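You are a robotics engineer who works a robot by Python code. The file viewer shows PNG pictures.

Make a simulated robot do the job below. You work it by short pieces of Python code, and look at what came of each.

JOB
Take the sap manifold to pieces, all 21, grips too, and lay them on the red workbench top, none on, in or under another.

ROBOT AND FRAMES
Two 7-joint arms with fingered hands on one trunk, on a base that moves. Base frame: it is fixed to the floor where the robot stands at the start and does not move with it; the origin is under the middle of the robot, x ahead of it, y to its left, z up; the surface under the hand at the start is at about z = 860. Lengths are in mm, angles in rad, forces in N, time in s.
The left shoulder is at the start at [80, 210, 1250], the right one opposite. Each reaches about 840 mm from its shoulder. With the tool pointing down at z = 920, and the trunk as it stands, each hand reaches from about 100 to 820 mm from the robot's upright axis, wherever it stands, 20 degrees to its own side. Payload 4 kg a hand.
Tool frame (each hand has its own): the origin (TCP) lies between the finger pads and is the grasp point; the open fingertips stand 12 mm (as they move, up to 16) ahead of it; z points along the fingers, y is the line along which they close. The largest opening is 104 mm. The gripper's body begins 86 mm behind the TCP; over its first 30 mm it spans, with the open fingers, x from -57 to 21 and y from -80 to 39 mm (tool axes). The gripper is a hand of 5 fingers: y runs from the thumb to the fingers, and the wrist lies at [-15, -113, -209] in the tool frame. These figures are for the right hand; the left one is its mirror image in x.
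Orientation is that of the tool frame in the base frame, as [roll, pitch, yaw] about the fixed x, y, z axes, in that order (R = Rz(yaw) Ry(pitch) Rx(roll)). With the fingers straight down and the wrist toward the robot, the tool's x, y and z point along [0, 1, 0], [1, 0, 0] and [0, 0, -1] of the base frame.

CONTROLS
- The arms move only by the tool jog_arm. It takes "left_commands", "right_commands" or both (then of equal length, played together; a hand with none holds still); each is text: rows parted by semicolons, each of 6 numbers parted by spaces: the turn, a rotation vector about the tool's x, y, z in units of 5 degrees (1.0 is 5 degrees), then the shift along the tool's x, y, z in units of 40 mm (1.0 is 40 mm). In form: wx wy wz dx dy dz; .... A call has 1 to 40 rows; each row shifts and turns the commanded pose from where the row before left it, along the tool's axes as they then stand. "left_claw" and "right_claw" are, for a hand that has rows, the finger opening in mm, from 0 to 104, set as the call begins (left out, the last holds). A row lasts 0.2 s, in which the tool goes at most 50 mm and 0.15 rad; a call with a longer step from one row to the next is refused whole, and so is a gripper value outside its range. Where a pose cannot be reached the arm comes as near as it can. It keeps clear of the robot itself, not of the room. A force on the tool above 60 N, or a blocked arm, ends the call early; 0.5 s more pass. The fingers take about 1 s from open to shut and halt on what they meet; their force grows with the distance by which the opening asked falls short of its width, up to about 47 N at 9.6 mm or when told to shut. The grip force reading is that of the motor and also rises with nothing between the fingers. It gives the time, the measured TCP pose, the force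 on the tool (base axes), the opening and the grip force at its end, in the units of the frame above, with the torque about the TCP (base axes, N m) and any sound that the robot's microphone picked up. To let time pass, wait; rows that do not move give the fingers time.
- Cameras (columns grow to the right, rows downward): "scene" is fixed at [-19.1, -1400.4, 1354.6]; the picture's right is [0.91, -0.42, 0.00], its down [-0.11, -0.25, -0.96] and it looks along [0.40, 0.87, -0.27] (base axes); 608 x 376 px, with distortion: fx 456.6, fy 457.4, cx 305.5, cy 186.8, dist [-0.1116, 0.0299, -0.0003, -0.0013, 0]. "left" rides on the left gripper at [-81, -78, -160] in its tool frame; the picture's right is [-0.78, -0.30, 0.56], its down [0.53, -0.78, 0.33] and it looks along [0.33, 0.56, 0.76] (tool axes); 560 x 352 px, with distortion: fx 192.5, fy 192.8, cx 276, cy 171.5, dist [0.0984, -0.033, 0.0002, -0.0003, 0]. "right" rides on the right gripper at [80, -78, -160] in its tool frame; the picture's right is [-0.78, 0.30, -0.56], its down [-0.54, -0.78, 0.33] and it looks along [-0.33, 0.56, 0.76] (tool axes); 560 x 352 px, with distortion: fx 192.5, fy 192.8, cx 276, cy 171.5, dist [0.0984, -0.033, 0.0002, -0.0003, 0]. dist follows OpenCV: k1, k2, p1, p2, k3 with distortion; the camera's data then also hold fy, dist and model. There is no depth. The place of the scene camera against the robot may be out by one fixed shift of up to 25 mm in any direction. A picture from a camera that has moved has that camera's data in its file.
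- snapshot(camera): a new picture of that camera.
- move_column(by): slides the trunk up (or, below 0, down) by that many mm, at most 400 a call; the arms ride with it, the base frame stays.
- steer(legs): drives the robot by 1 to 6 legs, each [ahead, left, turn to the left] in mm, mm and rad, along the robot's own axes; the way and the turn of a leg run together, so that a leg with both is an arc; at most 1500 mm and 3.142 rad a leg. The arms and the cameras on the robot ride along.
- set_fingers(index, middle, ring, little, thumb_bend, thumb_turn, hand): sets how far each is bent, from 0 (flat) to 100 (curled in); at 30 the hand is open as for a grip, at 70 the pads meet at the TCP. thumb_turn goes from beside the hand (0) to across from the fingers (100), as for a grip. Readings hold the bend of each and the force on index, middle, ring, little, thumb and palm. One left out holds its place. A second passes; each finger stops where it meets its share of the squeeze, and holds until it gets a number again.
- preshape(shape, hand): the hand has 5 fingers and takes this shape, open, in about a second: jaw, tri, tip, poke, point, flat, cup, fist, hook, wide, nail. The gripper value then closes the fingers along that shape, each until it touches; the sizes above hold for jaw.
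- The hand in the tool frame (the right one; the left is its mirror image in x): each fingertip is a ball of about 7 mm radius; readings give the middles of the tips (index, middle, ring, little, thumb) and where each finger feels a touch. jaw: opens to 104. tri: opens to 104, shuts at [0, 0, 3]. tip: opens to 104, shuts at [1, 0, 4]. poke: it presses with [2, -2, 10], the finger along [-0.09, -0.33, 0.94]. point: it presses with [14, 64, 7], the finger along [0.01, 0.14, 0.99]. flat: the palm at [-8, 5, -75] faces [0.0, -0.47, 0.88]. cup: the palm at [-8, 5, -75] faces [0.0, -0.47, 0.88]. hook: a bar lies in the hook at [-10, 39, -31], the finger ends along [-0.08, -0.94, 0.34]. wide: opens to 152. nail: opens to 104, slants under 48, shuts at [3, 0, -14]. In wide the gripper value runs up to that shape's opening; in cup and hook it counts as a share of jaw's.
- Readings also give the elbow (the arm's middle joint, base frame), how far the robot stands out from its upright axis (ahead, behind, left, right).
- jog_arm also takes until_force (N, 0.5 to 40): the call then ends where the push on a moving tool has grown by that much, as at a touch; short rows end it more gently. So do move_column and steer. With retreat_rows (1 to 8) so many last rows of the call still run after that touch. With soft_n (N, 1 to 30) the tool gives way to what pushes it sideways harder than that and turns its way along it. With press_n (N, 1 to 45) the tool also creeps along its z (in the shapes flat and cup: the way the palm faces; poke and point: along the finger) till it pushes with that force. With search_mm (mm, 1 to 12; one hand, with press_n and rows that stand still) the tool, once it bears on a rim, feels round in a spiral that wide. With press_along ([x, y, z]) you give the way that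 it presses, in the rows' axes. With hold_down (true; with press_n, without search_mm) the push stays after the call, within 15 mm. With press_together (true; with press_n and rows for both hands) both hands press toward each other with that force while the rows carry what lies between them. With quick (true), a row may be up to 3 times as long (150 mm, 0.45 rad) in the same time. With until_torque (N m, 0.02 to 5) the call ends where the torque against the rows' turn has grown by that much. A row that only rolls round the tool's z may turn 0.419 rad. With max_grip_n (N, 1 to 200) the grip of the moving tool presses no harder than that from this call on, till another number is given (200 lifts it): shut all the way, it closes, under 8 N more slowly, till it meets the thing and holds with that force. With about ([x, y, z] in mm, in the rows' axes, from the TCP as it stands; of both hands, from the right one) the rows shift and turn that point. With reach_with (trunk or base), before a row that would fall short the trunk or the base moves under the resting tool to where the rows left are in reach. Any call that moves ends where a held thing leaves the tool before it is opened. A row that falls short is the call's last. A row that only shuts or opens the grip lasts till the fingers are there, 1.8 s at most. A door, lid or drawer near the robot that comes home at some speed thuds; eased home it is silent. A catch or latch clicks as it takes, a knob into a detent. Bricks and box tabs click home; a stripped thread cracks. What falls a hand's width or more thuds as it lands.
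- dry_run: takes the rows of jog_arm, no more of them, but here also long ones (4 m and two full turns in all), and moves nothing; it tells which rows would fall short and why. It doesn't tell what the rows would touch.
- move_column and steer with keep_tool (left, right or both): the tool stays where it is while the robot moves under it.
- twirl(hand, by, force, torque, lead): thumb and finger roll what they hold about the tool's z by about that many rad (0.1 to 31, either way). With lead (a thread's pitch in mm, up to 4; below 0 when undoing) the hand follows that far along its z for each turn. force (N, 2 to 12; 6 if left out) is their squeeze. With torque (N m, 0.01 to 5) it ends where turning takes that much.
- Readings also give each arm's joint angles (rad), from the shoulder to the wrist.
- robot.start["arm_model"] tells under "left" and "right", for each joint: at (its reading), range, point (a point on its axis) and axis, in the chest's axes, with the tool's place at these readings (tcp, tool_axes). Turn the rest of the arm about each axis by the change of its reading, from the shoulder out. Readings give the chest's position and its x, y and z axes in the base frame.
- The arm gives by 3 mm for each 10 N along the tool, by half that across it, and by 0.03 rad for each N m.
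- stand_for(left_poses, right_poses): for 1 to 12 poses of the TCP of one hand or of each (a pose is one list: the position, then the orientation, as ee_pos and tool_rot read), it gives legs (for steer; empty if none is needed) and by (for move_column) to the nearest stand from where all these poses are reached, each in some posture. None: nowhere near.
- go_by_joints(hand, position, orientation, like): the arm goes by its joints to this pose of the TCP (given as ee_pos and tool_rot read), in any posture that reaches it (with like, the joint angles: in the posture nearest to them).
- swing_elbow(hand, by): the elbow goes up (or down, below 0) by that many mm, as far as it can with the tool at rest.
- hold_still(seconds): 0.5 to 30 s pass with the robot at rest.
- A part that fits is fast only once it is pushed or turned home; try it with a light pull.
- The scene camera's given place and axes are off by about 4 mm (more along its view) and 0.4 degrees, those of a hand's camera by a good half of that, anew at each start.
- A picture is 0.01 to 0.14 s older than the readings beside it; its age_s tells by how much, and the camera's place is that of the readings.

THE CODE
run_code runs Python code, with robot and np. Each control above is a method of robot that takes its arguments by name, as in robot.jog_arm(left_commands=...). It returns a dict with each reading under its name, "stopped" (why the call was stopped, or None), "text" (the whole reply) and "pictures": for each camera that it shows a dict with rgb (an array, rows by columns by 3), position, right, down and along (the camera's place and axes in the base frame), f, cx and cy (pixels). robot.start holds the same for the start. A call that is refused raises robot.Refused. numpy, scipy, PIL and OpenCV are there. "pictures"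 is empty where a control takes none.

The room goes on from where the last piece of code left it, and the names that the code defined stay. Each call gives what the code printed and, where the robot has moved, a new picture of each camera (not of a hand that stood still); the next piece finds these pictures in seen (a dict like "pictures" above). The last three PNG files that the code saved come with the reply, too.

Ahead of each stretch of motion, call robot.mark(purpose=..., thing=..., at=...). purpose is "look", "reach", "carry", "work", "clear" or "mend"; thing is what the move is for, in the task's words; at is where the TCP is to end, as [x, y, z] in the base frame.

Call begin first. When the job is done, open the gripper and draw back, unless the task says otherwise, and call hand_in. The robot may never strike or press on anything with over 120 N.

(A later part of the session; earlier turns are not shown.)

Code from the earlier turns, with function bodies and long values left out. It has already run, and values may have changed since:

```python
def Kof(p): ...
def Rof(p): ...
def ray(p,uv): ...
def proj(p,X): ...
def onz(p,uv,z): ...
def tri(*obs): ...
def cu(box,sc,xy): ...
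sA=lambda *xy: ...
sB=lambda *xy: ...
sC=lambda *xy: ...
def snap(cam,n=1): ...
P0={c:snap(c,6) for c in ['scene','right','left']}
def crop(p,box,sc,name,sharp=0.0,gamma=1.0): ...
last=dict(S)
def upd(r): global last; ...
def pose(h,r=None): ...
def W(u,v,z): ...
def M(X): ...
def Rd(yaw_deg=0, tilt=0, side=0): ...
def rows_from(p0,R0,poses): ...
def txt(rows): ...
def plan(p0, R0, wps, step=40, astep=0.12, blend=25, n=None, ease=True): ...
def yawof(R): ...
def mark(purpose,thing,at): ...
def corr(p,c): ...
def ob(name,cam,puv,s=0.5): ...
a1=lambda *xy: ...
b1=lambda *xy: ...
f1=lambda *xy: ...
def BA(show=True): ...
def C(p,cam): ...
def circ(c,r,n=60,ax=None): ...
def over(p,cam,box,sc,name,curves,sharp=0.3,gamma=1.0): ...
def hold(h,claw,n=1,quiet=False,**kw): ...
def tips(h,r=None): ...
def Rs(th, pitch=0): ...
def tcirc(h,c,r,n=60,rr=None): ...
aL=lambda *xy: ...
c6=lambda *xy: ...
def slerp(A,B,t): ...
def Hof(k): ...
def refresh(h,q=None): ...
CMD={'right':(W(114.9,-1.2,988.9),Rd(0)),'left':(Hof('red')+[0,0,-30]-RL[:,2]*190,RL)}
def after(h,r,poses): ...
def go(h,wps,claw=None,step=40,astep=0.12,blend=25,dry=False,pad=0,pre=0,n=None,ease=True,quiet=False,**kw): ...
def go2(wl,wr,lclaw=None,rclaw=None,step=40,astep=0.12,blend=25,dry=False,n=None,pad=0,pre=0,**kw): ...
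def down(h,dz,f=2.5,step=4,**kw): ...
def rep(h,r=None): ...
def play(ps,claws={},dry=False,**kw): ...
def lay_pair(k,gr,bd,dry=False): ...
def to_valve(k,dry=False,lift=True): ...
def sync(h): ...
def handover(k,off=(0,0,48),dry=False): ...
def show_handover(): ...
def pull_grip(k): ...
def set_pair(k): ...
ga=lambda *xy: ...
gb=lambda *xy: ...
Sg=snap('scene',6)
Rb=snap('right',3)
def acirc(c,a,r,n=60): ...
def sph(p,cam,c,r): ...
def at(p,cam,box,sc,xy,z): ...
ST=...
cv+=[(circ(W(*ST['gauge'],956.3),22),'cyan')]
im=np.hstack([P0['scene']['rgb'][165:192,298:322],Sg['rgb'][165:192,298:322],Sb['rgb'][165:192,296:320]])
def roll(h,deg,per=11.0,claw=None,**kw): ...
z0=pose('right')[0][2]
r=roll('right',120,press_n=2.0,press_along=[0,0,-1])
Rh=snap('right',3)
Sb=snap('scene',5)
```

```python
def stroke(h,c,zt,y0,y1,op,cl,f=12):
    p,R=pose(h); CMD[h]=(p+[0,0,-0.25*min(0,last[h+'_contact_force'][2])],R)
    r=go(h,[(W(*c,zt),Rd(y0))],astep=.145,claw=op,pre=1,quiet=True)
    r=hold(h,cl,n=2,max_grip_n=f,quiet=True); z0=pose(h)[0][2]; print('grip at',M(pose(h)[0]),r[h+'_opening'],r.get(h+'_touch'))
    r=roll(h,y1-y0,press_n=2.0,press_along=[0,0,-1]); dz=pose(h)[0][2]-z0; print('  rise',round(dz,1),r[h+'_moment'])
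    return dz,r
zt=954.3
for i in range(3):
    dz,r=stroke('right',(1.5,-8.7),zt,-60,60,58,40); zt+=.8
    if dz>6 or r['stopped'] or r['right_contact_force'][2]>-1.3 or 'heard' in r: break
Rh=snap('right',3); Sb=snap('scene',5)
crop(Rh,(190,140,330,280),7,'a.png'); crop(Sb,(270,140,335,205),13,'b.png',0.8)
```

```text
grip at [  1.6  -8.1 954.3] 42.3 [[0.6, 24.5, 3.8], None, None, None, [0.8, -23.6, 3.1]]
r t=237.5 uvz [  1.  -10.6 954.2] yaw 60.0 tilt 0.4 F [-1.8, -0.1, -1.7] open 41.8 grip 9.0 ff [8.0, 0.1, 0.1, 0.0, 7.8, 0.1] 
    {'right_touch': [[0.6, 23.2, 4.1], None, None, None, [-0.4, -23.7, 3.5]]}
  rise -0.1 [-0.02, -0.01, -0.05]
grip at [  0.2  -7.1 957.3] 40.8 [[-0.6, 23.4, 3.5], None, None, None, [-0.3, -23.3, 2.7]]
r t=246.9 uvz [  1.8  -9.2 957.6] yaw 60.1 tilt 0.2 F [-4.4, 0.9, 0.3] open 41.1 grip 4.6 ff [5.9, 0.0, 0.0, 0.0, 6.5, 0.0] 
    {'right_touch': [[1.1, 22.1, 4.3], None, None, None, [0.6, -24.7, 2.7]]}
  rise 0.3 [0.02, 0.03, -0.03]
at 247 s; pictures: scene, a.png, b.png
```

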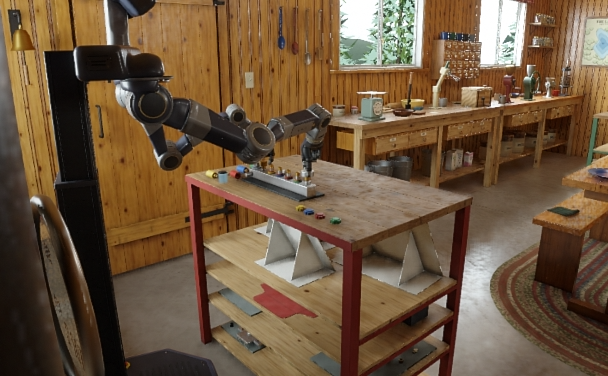

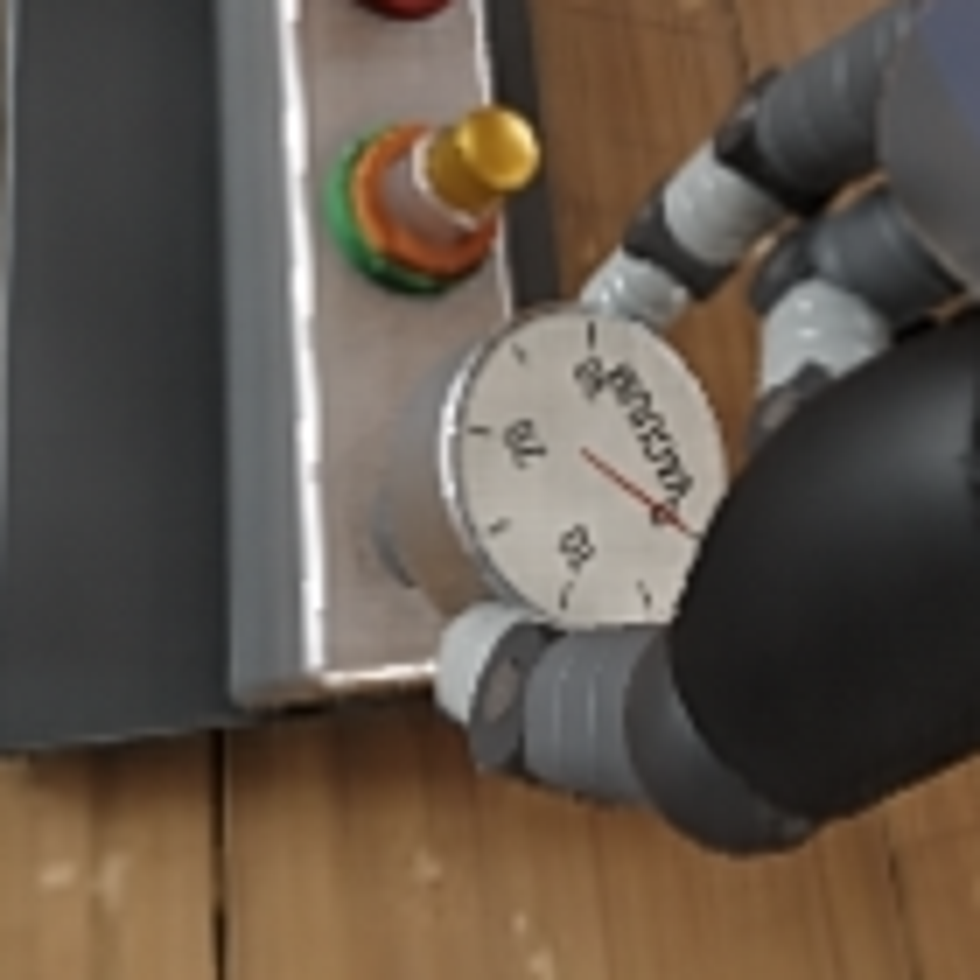

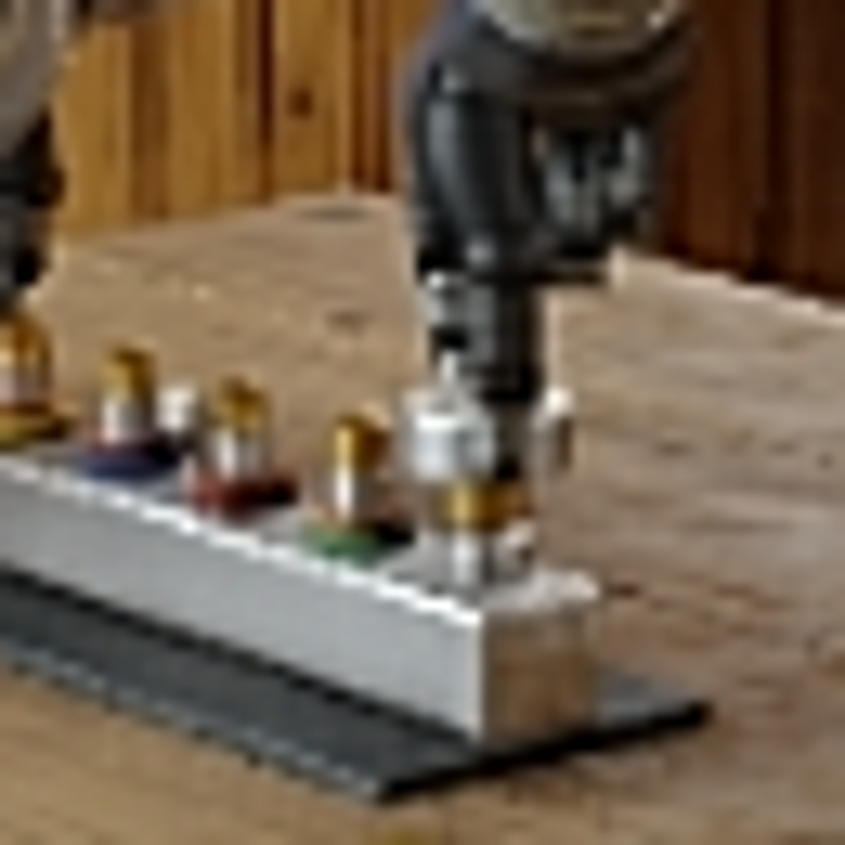

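```python
CMD['right']=pose('right')
p,R=CMD['right']
r=go('right',[(p+[0,0,24],None)],step=3,ease=False,until_force=3.5)
Sb=snap('scene',12); Rh=snap('right',3)
im=np.hstack([Sg['rgb'][155:192,298:322],Sb['rgb'][155:192,296:320]]); crop(im,(0,0,48,37),22,'b.png',0.6); crop(Rh,(190,140,330,280),7,'a.png')
```

```text
r t=248.1 uvz [  1.6  -7.4 961.9] yaw 60.0 tilt 0.1 F [-1.0, 0.0, 0.7] open 40.1 grip 5.3 ff [4.7, 0.0, 0.0, 0.0, 5.3, 0.0] STOP: stopped in row 3 (right hand): the force on the tool changed by as much as was asked; the commanded pose now l
    {'right_touch': [[1.5, 21.9, 3.8], None, None, None, [-1.0, -24.6, 2.9]]}
    cmd [  1.8  -9.2 961.9]
at 248 s; pictures: scene, right, b.png, a.png
```

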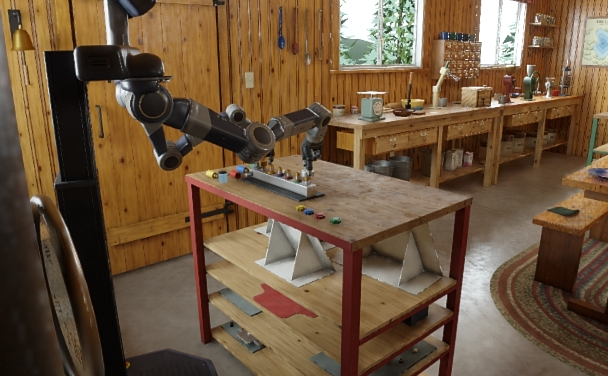

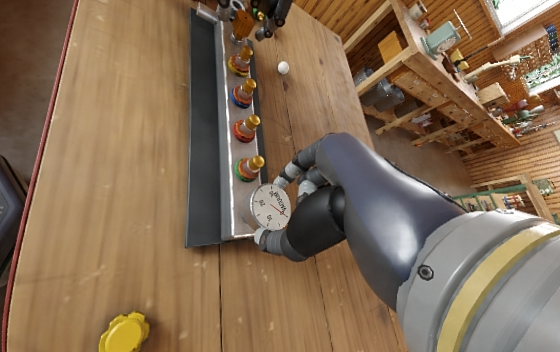

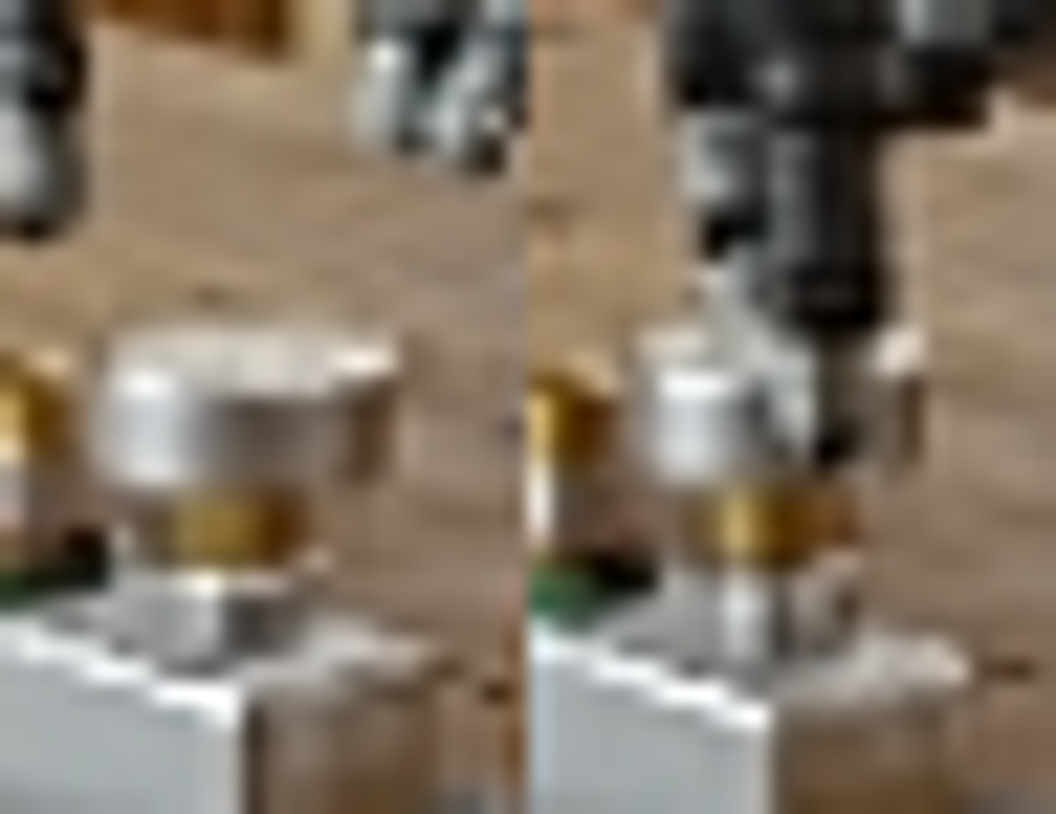

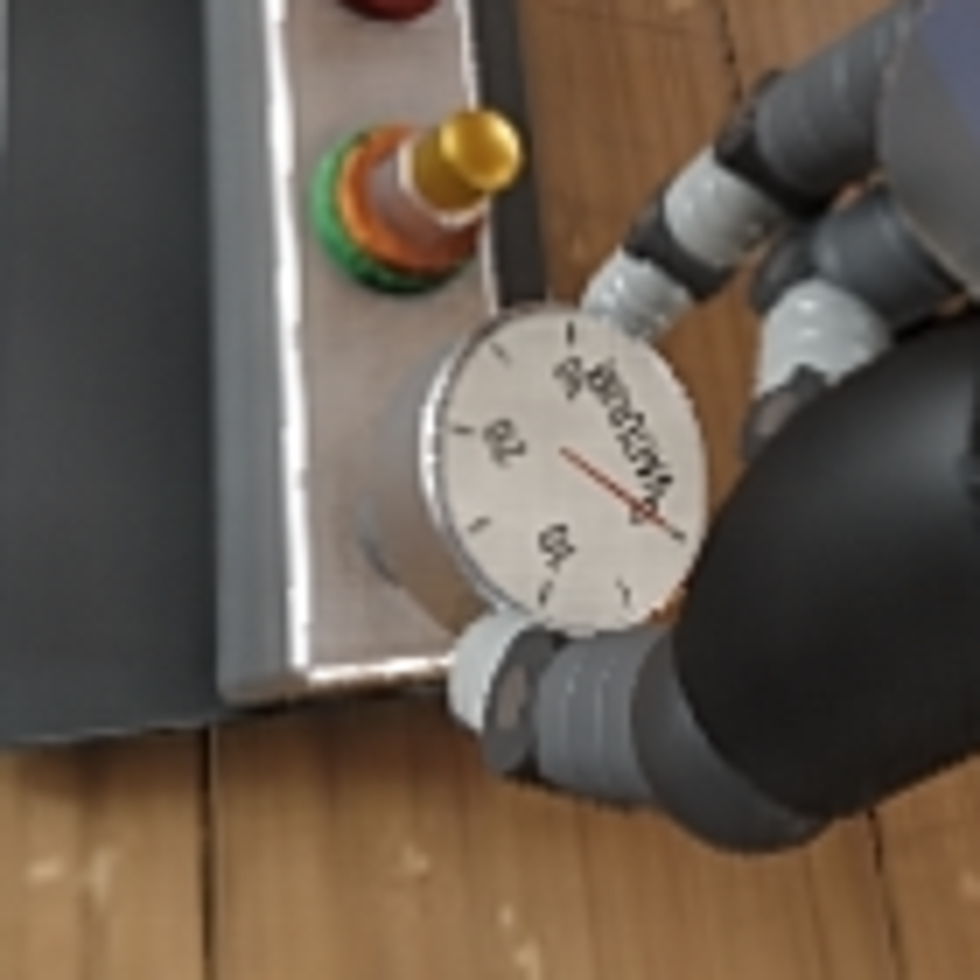

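```python
def roll(h,deg,per=11.0,claw=None,pad=0,**kw):
    n=int(np.ceil(abs(deg)/per)); w=np.ones(n+1); w[0]=w[-1]=.5; w*=deg/w.sum()
    a={h+'_commands':txt([np.array([0,0,-x/5,0,0,0]) for x in list(w)+[0]*pad])}
    if claw is not None: a[h+'_claw']=float(claw)
    r=upd(robot.jog_arm(**a,**kw)); rep(h,r); CMD[h]=pose(h); return r
def stroke(h,c,zt,y0,y1,op,cl,f=14,pn=3.0):
    p,R=pose(h); CMD[h]=(p+[0,0,-0.25*min(0,last[h+'_contact_force'][2])],R)
    r=go(h,[(W(*c,zt),Rd(y0))],astep=.145,claw=op,pre=1,quiet=True)
    r=hold(h,cl,n=2,max_grip_n=f,quiet=True); z0=pose(h)[0][2]; print('grip at',M(pose(h)[0]),r[h+'_opening'],r.get(h+'_touch'))
    r=roll(h,y1-y0,press_n=pn,press_along=[0,0,-1],pad=2); dz=pose(h)[0][2]-z0; print('  rise',round(dz,1),r[h+'_moment'])
    return dz,r
zt=954.5
for i in range(3):
    dz,r=stroke('right',(1.5,-8.9),zt,-60,62,58,38); zt+=.5
    if dz>6 or r['stopped'] or 'heard' in r: break
Rh=snap('right',3); Sb=snap('scene',10)
im=np.hstack([Sg['rgb'][150:192,298:322],Sb['rgb'][150:192,296:320]]); crop(im,(0,0,48,42),22,'b.png',0.6); crop(Rh,(190,140,330,280),7,'a.png')
```

```text
grip at [  1.3  -9.  953.7] 42.2 [[-0.8, 24.3, 3.5], None, None, None, [-0.1, -23.2, 2.7]]
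r t=257.5 uvz [  0.6 -10.2 955.5] yaw 62.1 tilt 0.2 F [-3.02, -0.76, -2.73] open 40.7 grip 13.1 ff [10.6, 0.0, 0.0, 0.0, 11.7, 0.0] 
    {'right_touch': [[1.3, 24.0, 4.3], None, None, None, [2.1, -24.4, 3.2]]}
  rise 1.8 [0.0, -0.01, -0.04]
grip at [  3.8  -7.5 956.3] 40.6 [[0.3, 24.1, 3.6], None, None, None, [-0.6, -22.7, 3.6]]
r t=268.6 uvz [  3.4 -11.3 957.2] yaw 62.1 tilt 0.5 F [-6.64, -0.33, -2.76] open 40.6 grip 13.6 ff [11.1, 0.1, 0.0, 0.0, 13.3, 0.0] 
    {'right_touch': [[0.1, 23.3, 4.0], None, None, None, [-0.6, -25.4, 3.1]]}
  rise 0.9 [0.04, 0.02, 0.01]
grip at [ -0.1  -5.6 958.4] 41.7 [[0.5, 21.7, 2.7], None, None, None, [0.3, -26.2, 3.2]]
r t=278.2 uvz [  0.4  -5.9 962.8] yaw 61.9 tilt 0.3 F [-1.79, 1.24, -0.77] open 40.7 grip 14.0 ff [12.9, 0.0, 0.1, 0.0, 12.6, 0.1] 
    {'right_touch': [[1.2, 22.1, 4.1], None, None, None, [-0.8, -24.9, 3.2]]}
  rise 4.4 [-0.01, 0.06, 0.0]
at 278 s; pictures: scene, b.png, a.png
```

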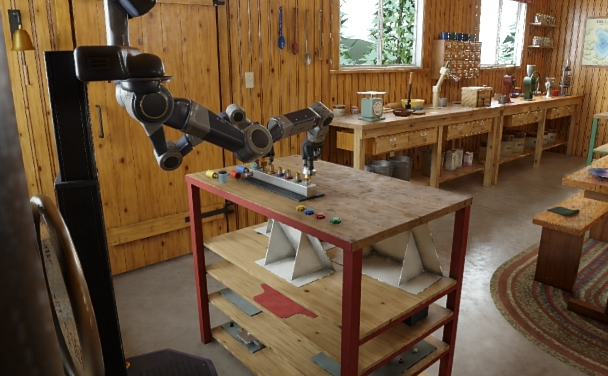

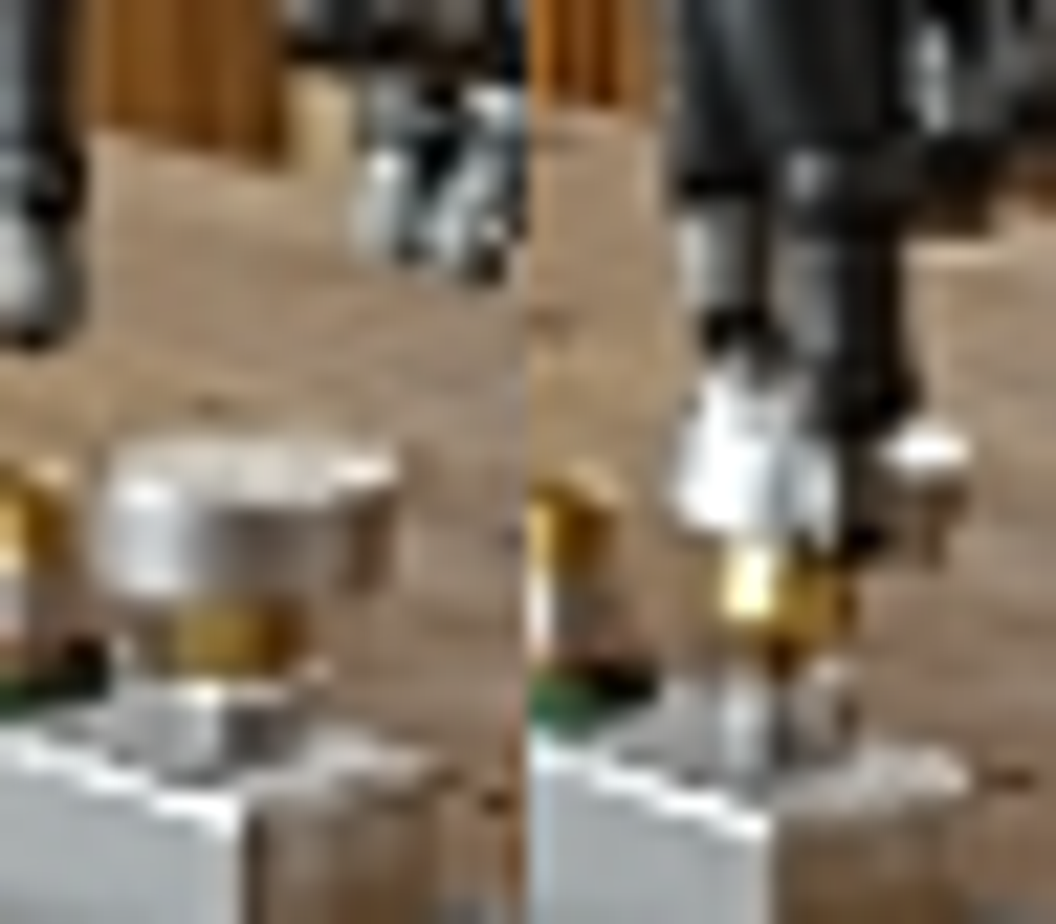

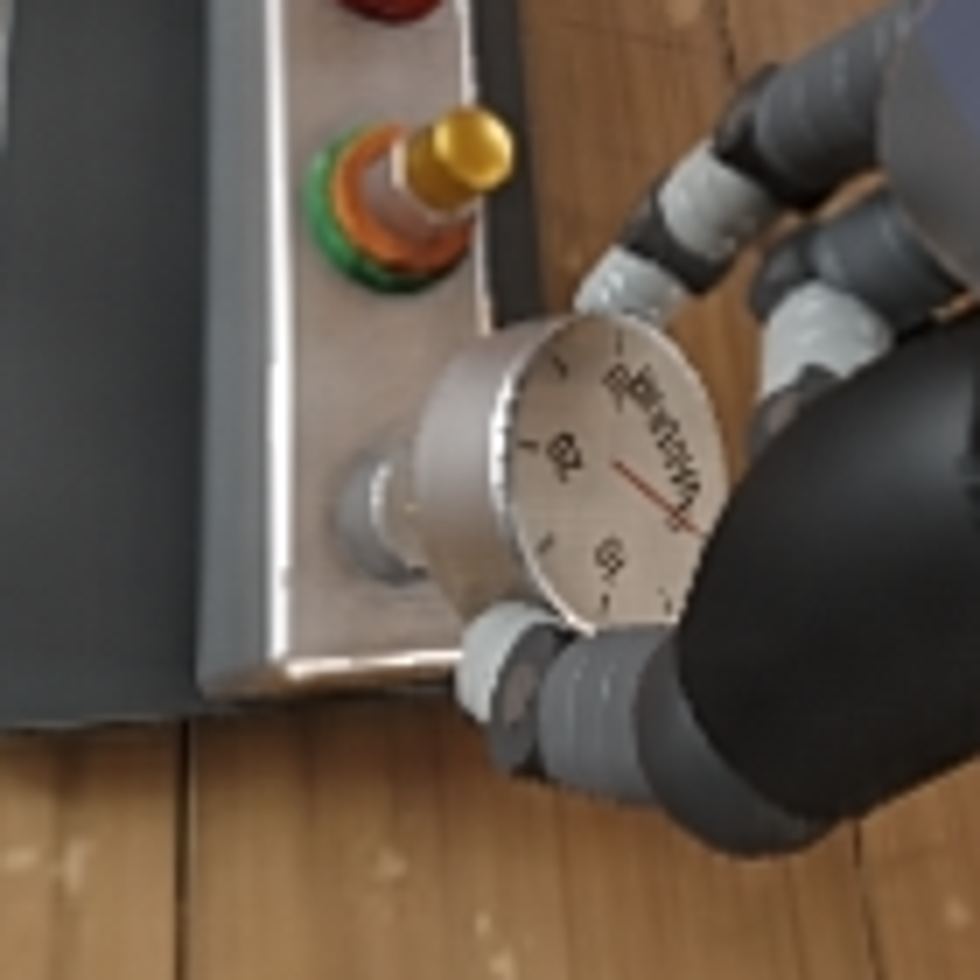

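```python
CMD['right']=pose('right'); p,R=CMD['right']
mark('carry','gauge',W(-150,10,885))
r=go('right',[(W(.8,-7.5,975),None),(W(.8,-7.5,1000),None)],step=5,ease=False,until_force=4)
Rh=snap('right',3); Sb=snap('scene',10); refresh('right',Rh)
cv=[(tcirc('right',(0,0,z),3),'red') for z in(0,10,20,30,40)]
over(Sb,'scene',(285,140,330,195),18,'b.png',cv,0.6); crop(Rh,(190,140,330,280),7,'a.png')
```

```text
r t=280.3 uvz [   0.1   -6.7 1001.3] yaw 61.9 tilt 0.3 F [0.3, 0.5, -0.5] open 40.9 grip 13.8 ff [12.6, 0.1, 0.1, 0.1, 12.6, 0.0] 
    {'right_touch': [[0.4, 22.5, 4.0], None, None, None, [-0.4, -24.5, 3.2]]}
    cmd [   0.8   -7.5 1000. ]
at 280 s; pictures: scene, right, b.png, a.png
```

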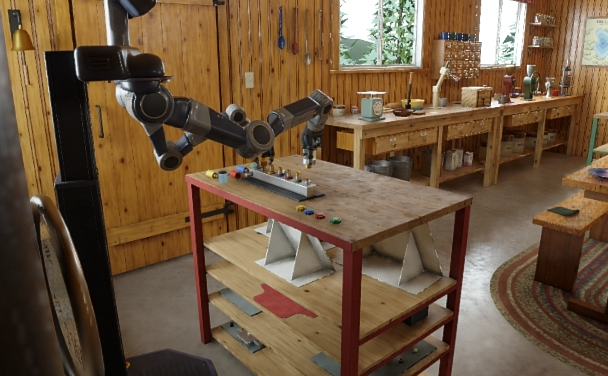

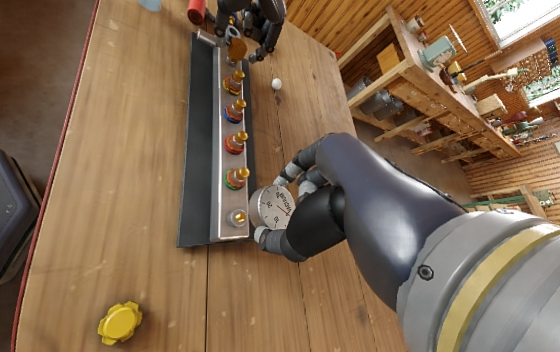

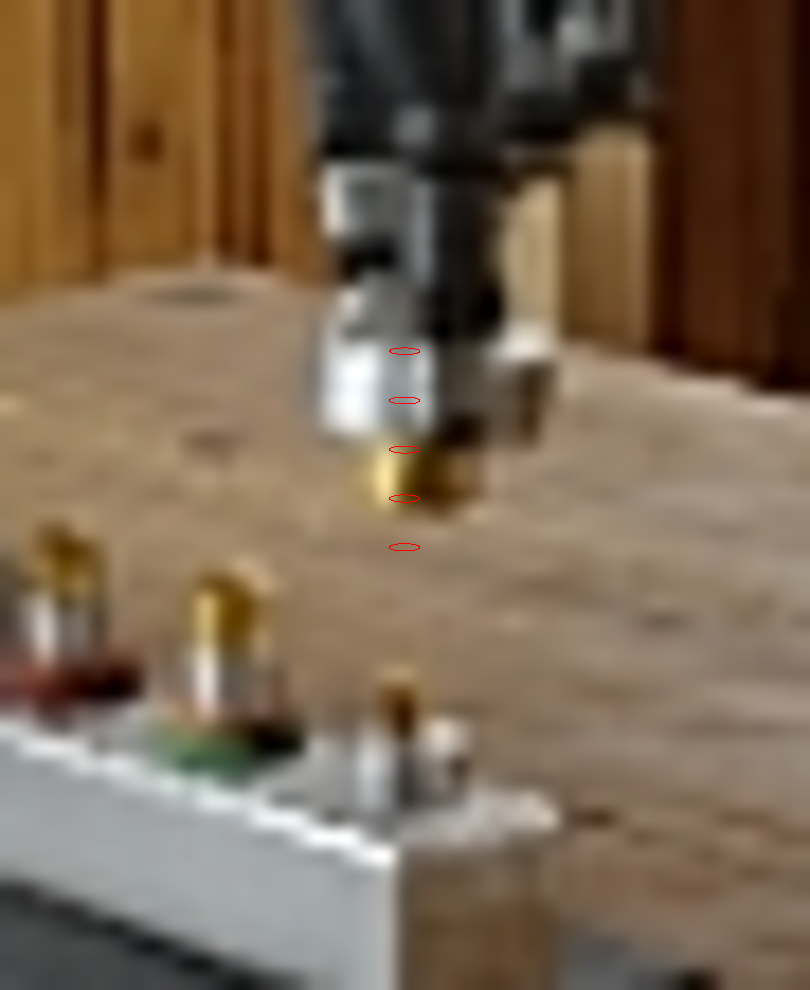

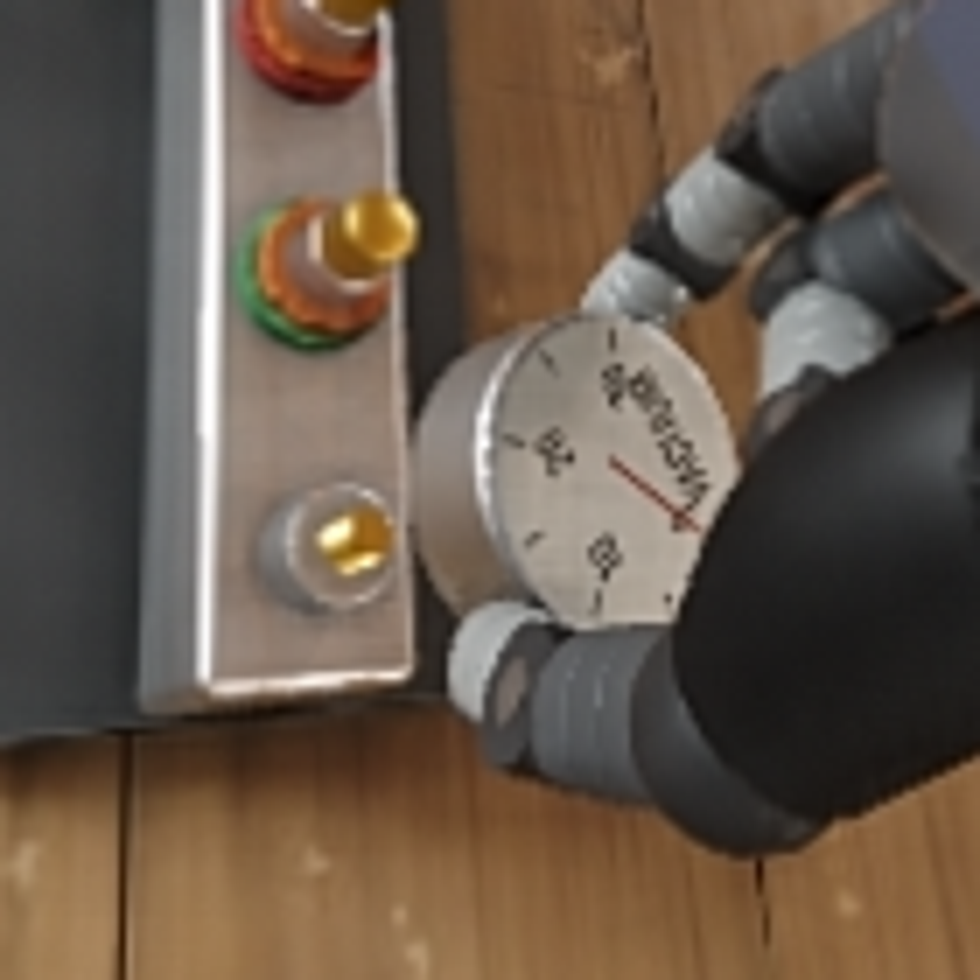

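```python
RG=Rd(10,0,-7)
wp=[(W(-125,5,975),RG),(W(-130,5,905),RG)]
r=go('right',wp+[(W(-130,5,890),RG)],dry=True)
if 'every row is in reach' in r['text']:
    r=go('right',wp,step=32)
    if not r['stopped']:
        r=down('right',22,f=2.0,step=3)
Rh=snap('right',3); Sb=snap('scene',10); refresh('right',Rh)
crop(Sb,(310,160,360,215),18,'b.png',0.6); crop(Rh,(190,140,330,280),7,'a.png')
```

```text
11 every row is in reach
right fingertips at the last pose, as now bent (base frame): [[706.0, -65.0, 888.0], [681.0, -77.0, 952.0], [686.0, -93.0, 960.0], [690.0, -103.0, 967.0], [655.0, -89.0, 889.0]]
r t=283.4 uvz [-131.4    6.7  906.8] yaw 10.1 tilt 7.2 F [-1.2, 0.5, -0.2] open 40.9 grip 13.3 ff [12.5, 0.0, 0.0, 0.0, 12.5, 0.0] 
    {'right_touch': [[0.1, 21.8, 4.7], None, None, None, [0.2, -24.8, 2.4]]}
    cmd [-130.    5.  905.]
r t=285.6 uvz [-130.9    6.7  890. ] yaw 10.1 tilt 7.2 F [-0.1, -0.1, 0.8] open 41.2 grip 13.9 ff [12.7, 0.0, 0.0, 0.0, 12.7, 0.0] STOP: stopped in row 8 (right hand): the force on the tool changed by as much as was asked; the commanded pose now l
    {'right_touch': [[0.2, 21.5, 3.3], None, None, None, [0.4, -24.8, 3.0]]}
    cmd [-130.    5.  890.]
at 286 s; pictures: scene, right, b.png, a.png
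```

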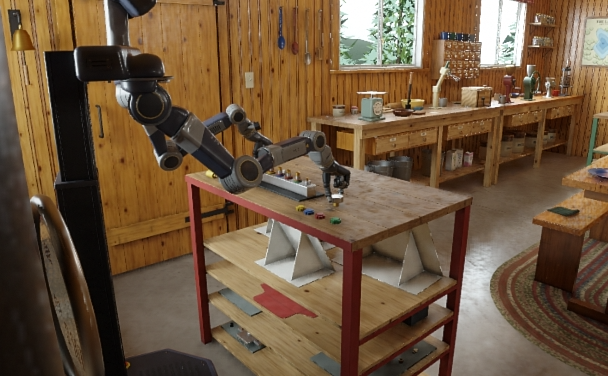

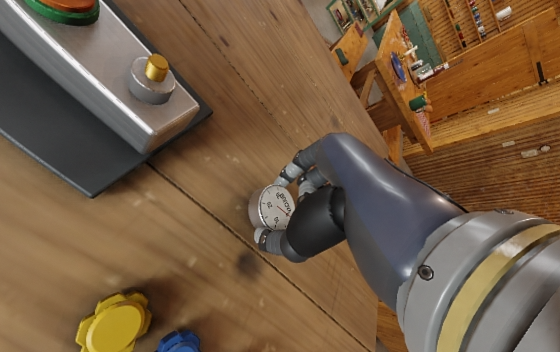

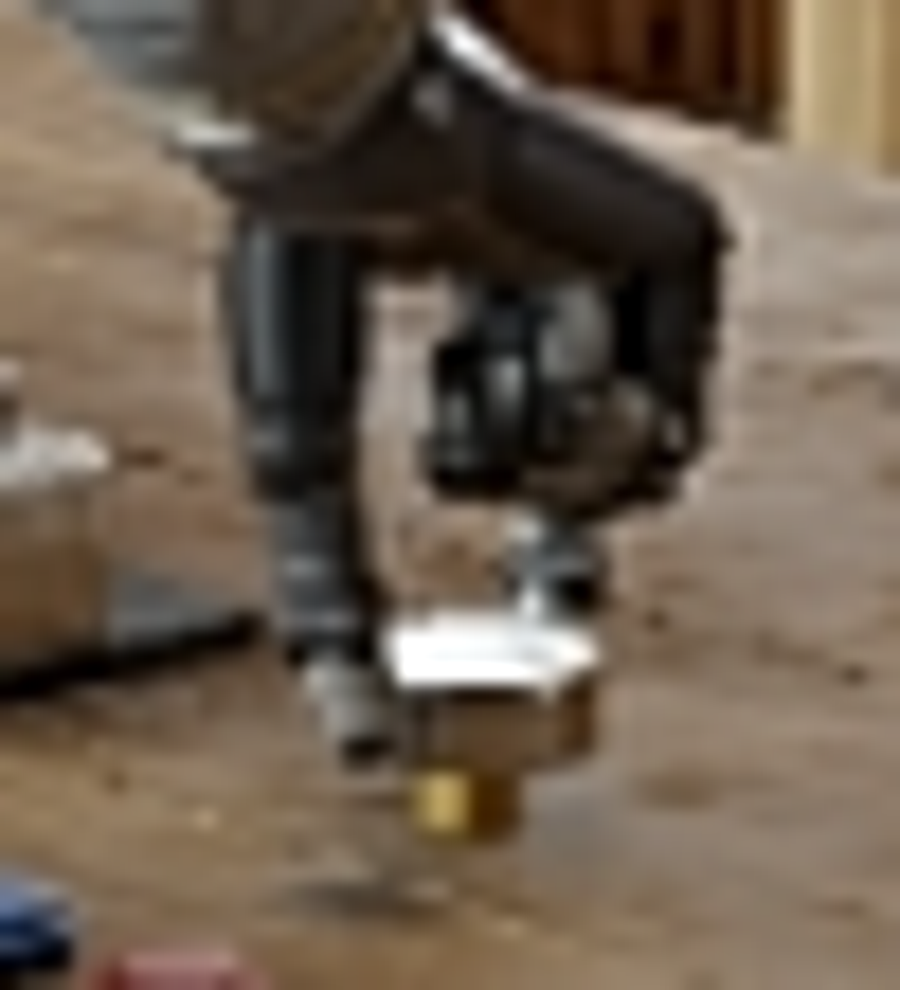

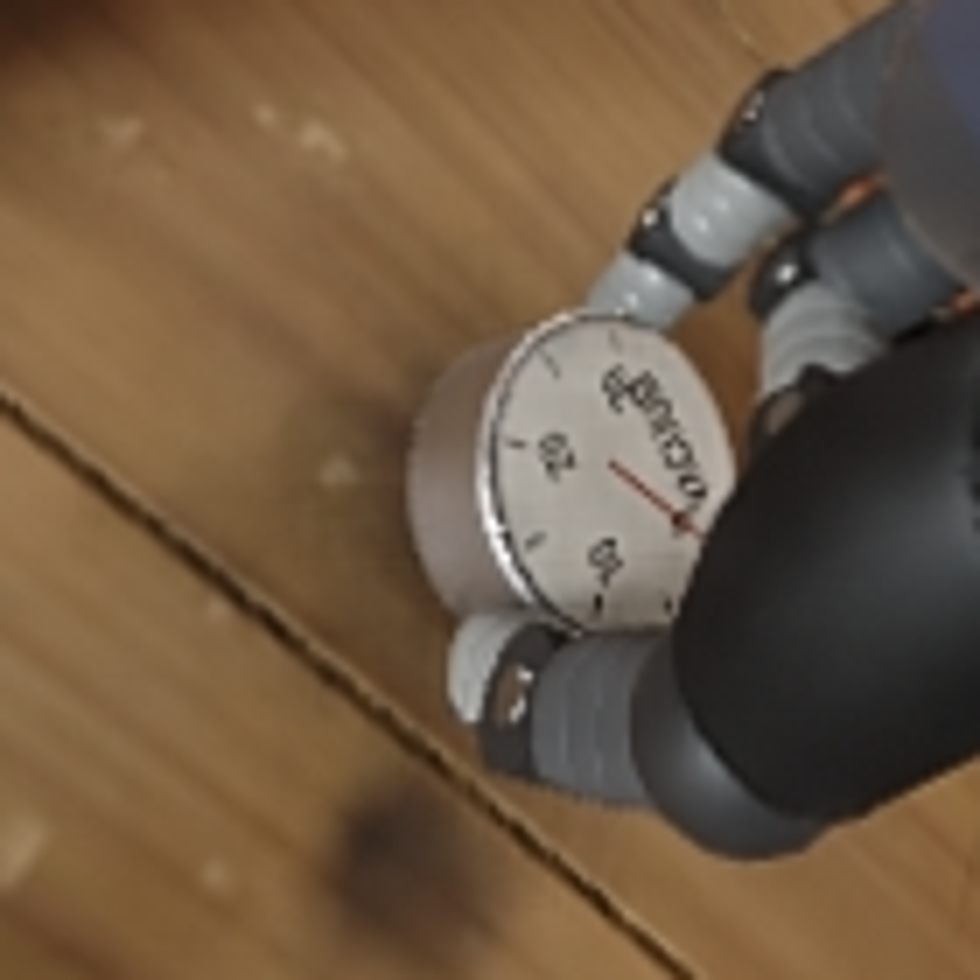

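```python
mark('clear','gauge',CMD['right'][0]+[0,0,70])
r=hold('right',62)
p,R=CMD['right']
r=go('right',[(p+[0,0,45],R),(W(-105,0,975),Rd(0))],step=30)
Lh=snap('left',3); refresh('left',Lh); rep('left'); print(at(Lh,'left',(220,130),7,(388,546),944.6))
over(Lh,'left',(220,130,380,280),7,'b.png',[(tcirc('left',(0,0,-6),14),'cyan')],1.0)
Rh=snap('right',3); crop(Rh,(150,120,330,300),6,'a.png')
```

```text
r t=287.1 uvz [-130.7    6.8  890.1] yaw 10.1 tilt 7.2 F [-0.15, 0.07, -0.13] open 62.4 grip 0.0 ff [0.0, 0.1, 0.0, 0.0, 0.0, 0.0] 
r t=288.8 uvz [-104.3    1.   975.9] yaw -0.1 tilt 0.1 F [0.4, -0.4, 0.6] open 62.4 grip 0.0 ff [0.0, 0.0, 0.0, 0.0, 0.1, 0.1] 
    cmd [-105.   -0.  975.]
l t=288.8 uvz [283.8  -0.6 938.8] yaw -0.0 tilt 0.2 F [-0.5, 0.3, 0.6] open 42.3 grip 0.1 ff [0.0, 0.0, 0.1, 0.0, 0.0, 0.0] 
[284.1  -1.2 944.6]
at 289 s; pictures: scene, right, b.png, a.png
```

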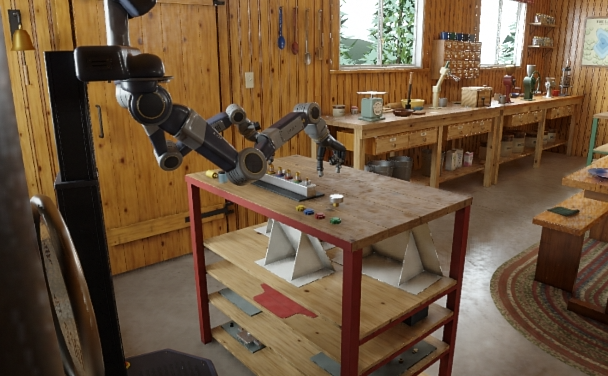

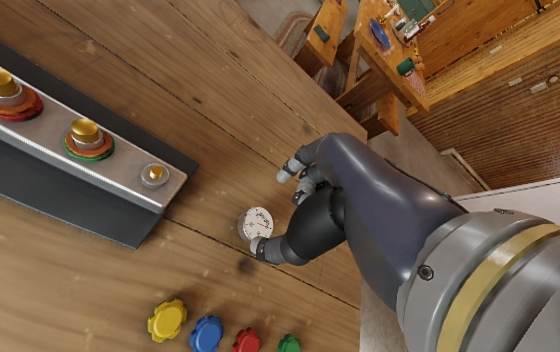

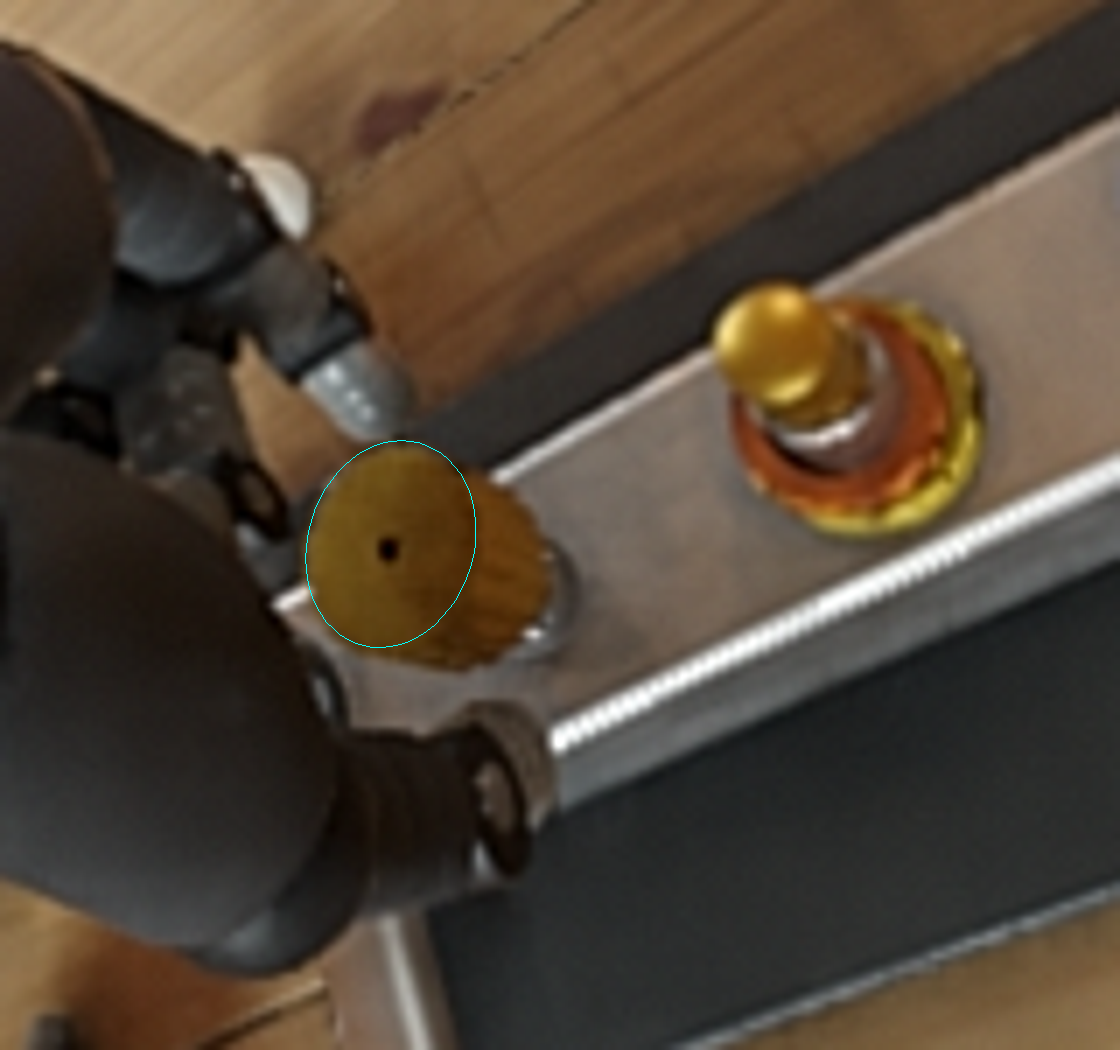

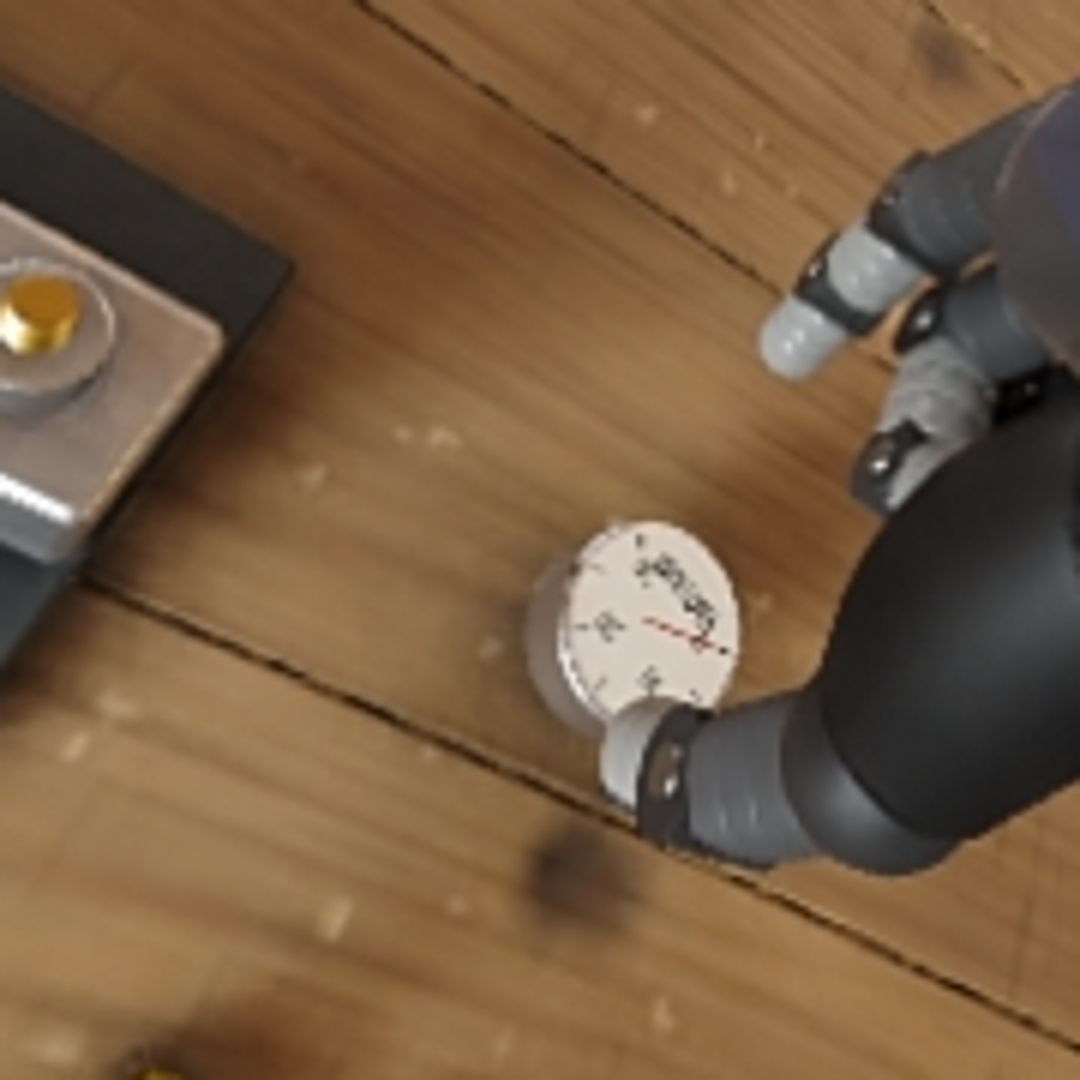

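```python
mark('work','vent screw',pose('left')[0])
t0=last['time_s']
r=upd(robot.twirl(hand='left',by=-3.1,force=8,lead=-1.25)); rep('left',r); print(r['text'][-260:],r['time_s']-t0)
Lh=snap('left',3); Sb=snap('scene',8); refresh('left',Lh); rep('left')
over(Lh,'left',(220,130,380,280),7,'b.png',[(tcirc('left',(0,0,-6),14),'cyan')],1.0); crop(Sb,(240,135,300,190),16,'a.png',.6)
```

```text
l t=329.5 uvz [287.4 -18.3 941.4] yaw 57.4 tilt 3.9 F [-0.84, 0.31, 0.25] open 30.4 grip 0.0 ff [0.0, 0.0, 0.0, 0.1, 0.0, 0.0] 
    {'fingers rolled': -3.107, 'strokes': 4}
eft (down, up): [-625.0, 215.0]
robot x, y, heading: [-3.3, -2.0, 0.002]
stands out: [724.0, 270.0, 366.0, 296.0]
chest position: [4.6, 0.6, 1248.8]
chest axes: [[1.0, 0.0, -0.0032], [0.0, 1.0, -0.0005], [0.0032, 0.0005, 1.0]]
fingers rolled: -3.107
strokes: 4 40.69999999999999
l t=329.5 uvz [288.7 -17.8 940.4] yaw 57.2 tilt 3.8 F [0.4, 1.1, 0.2] open 30.4 grip 0.0 ff [0.0, 0.0, 0.0, 0.1, 0.0, 0.0]
at 330 s; pictures: scene, left, b.png, a.png
```

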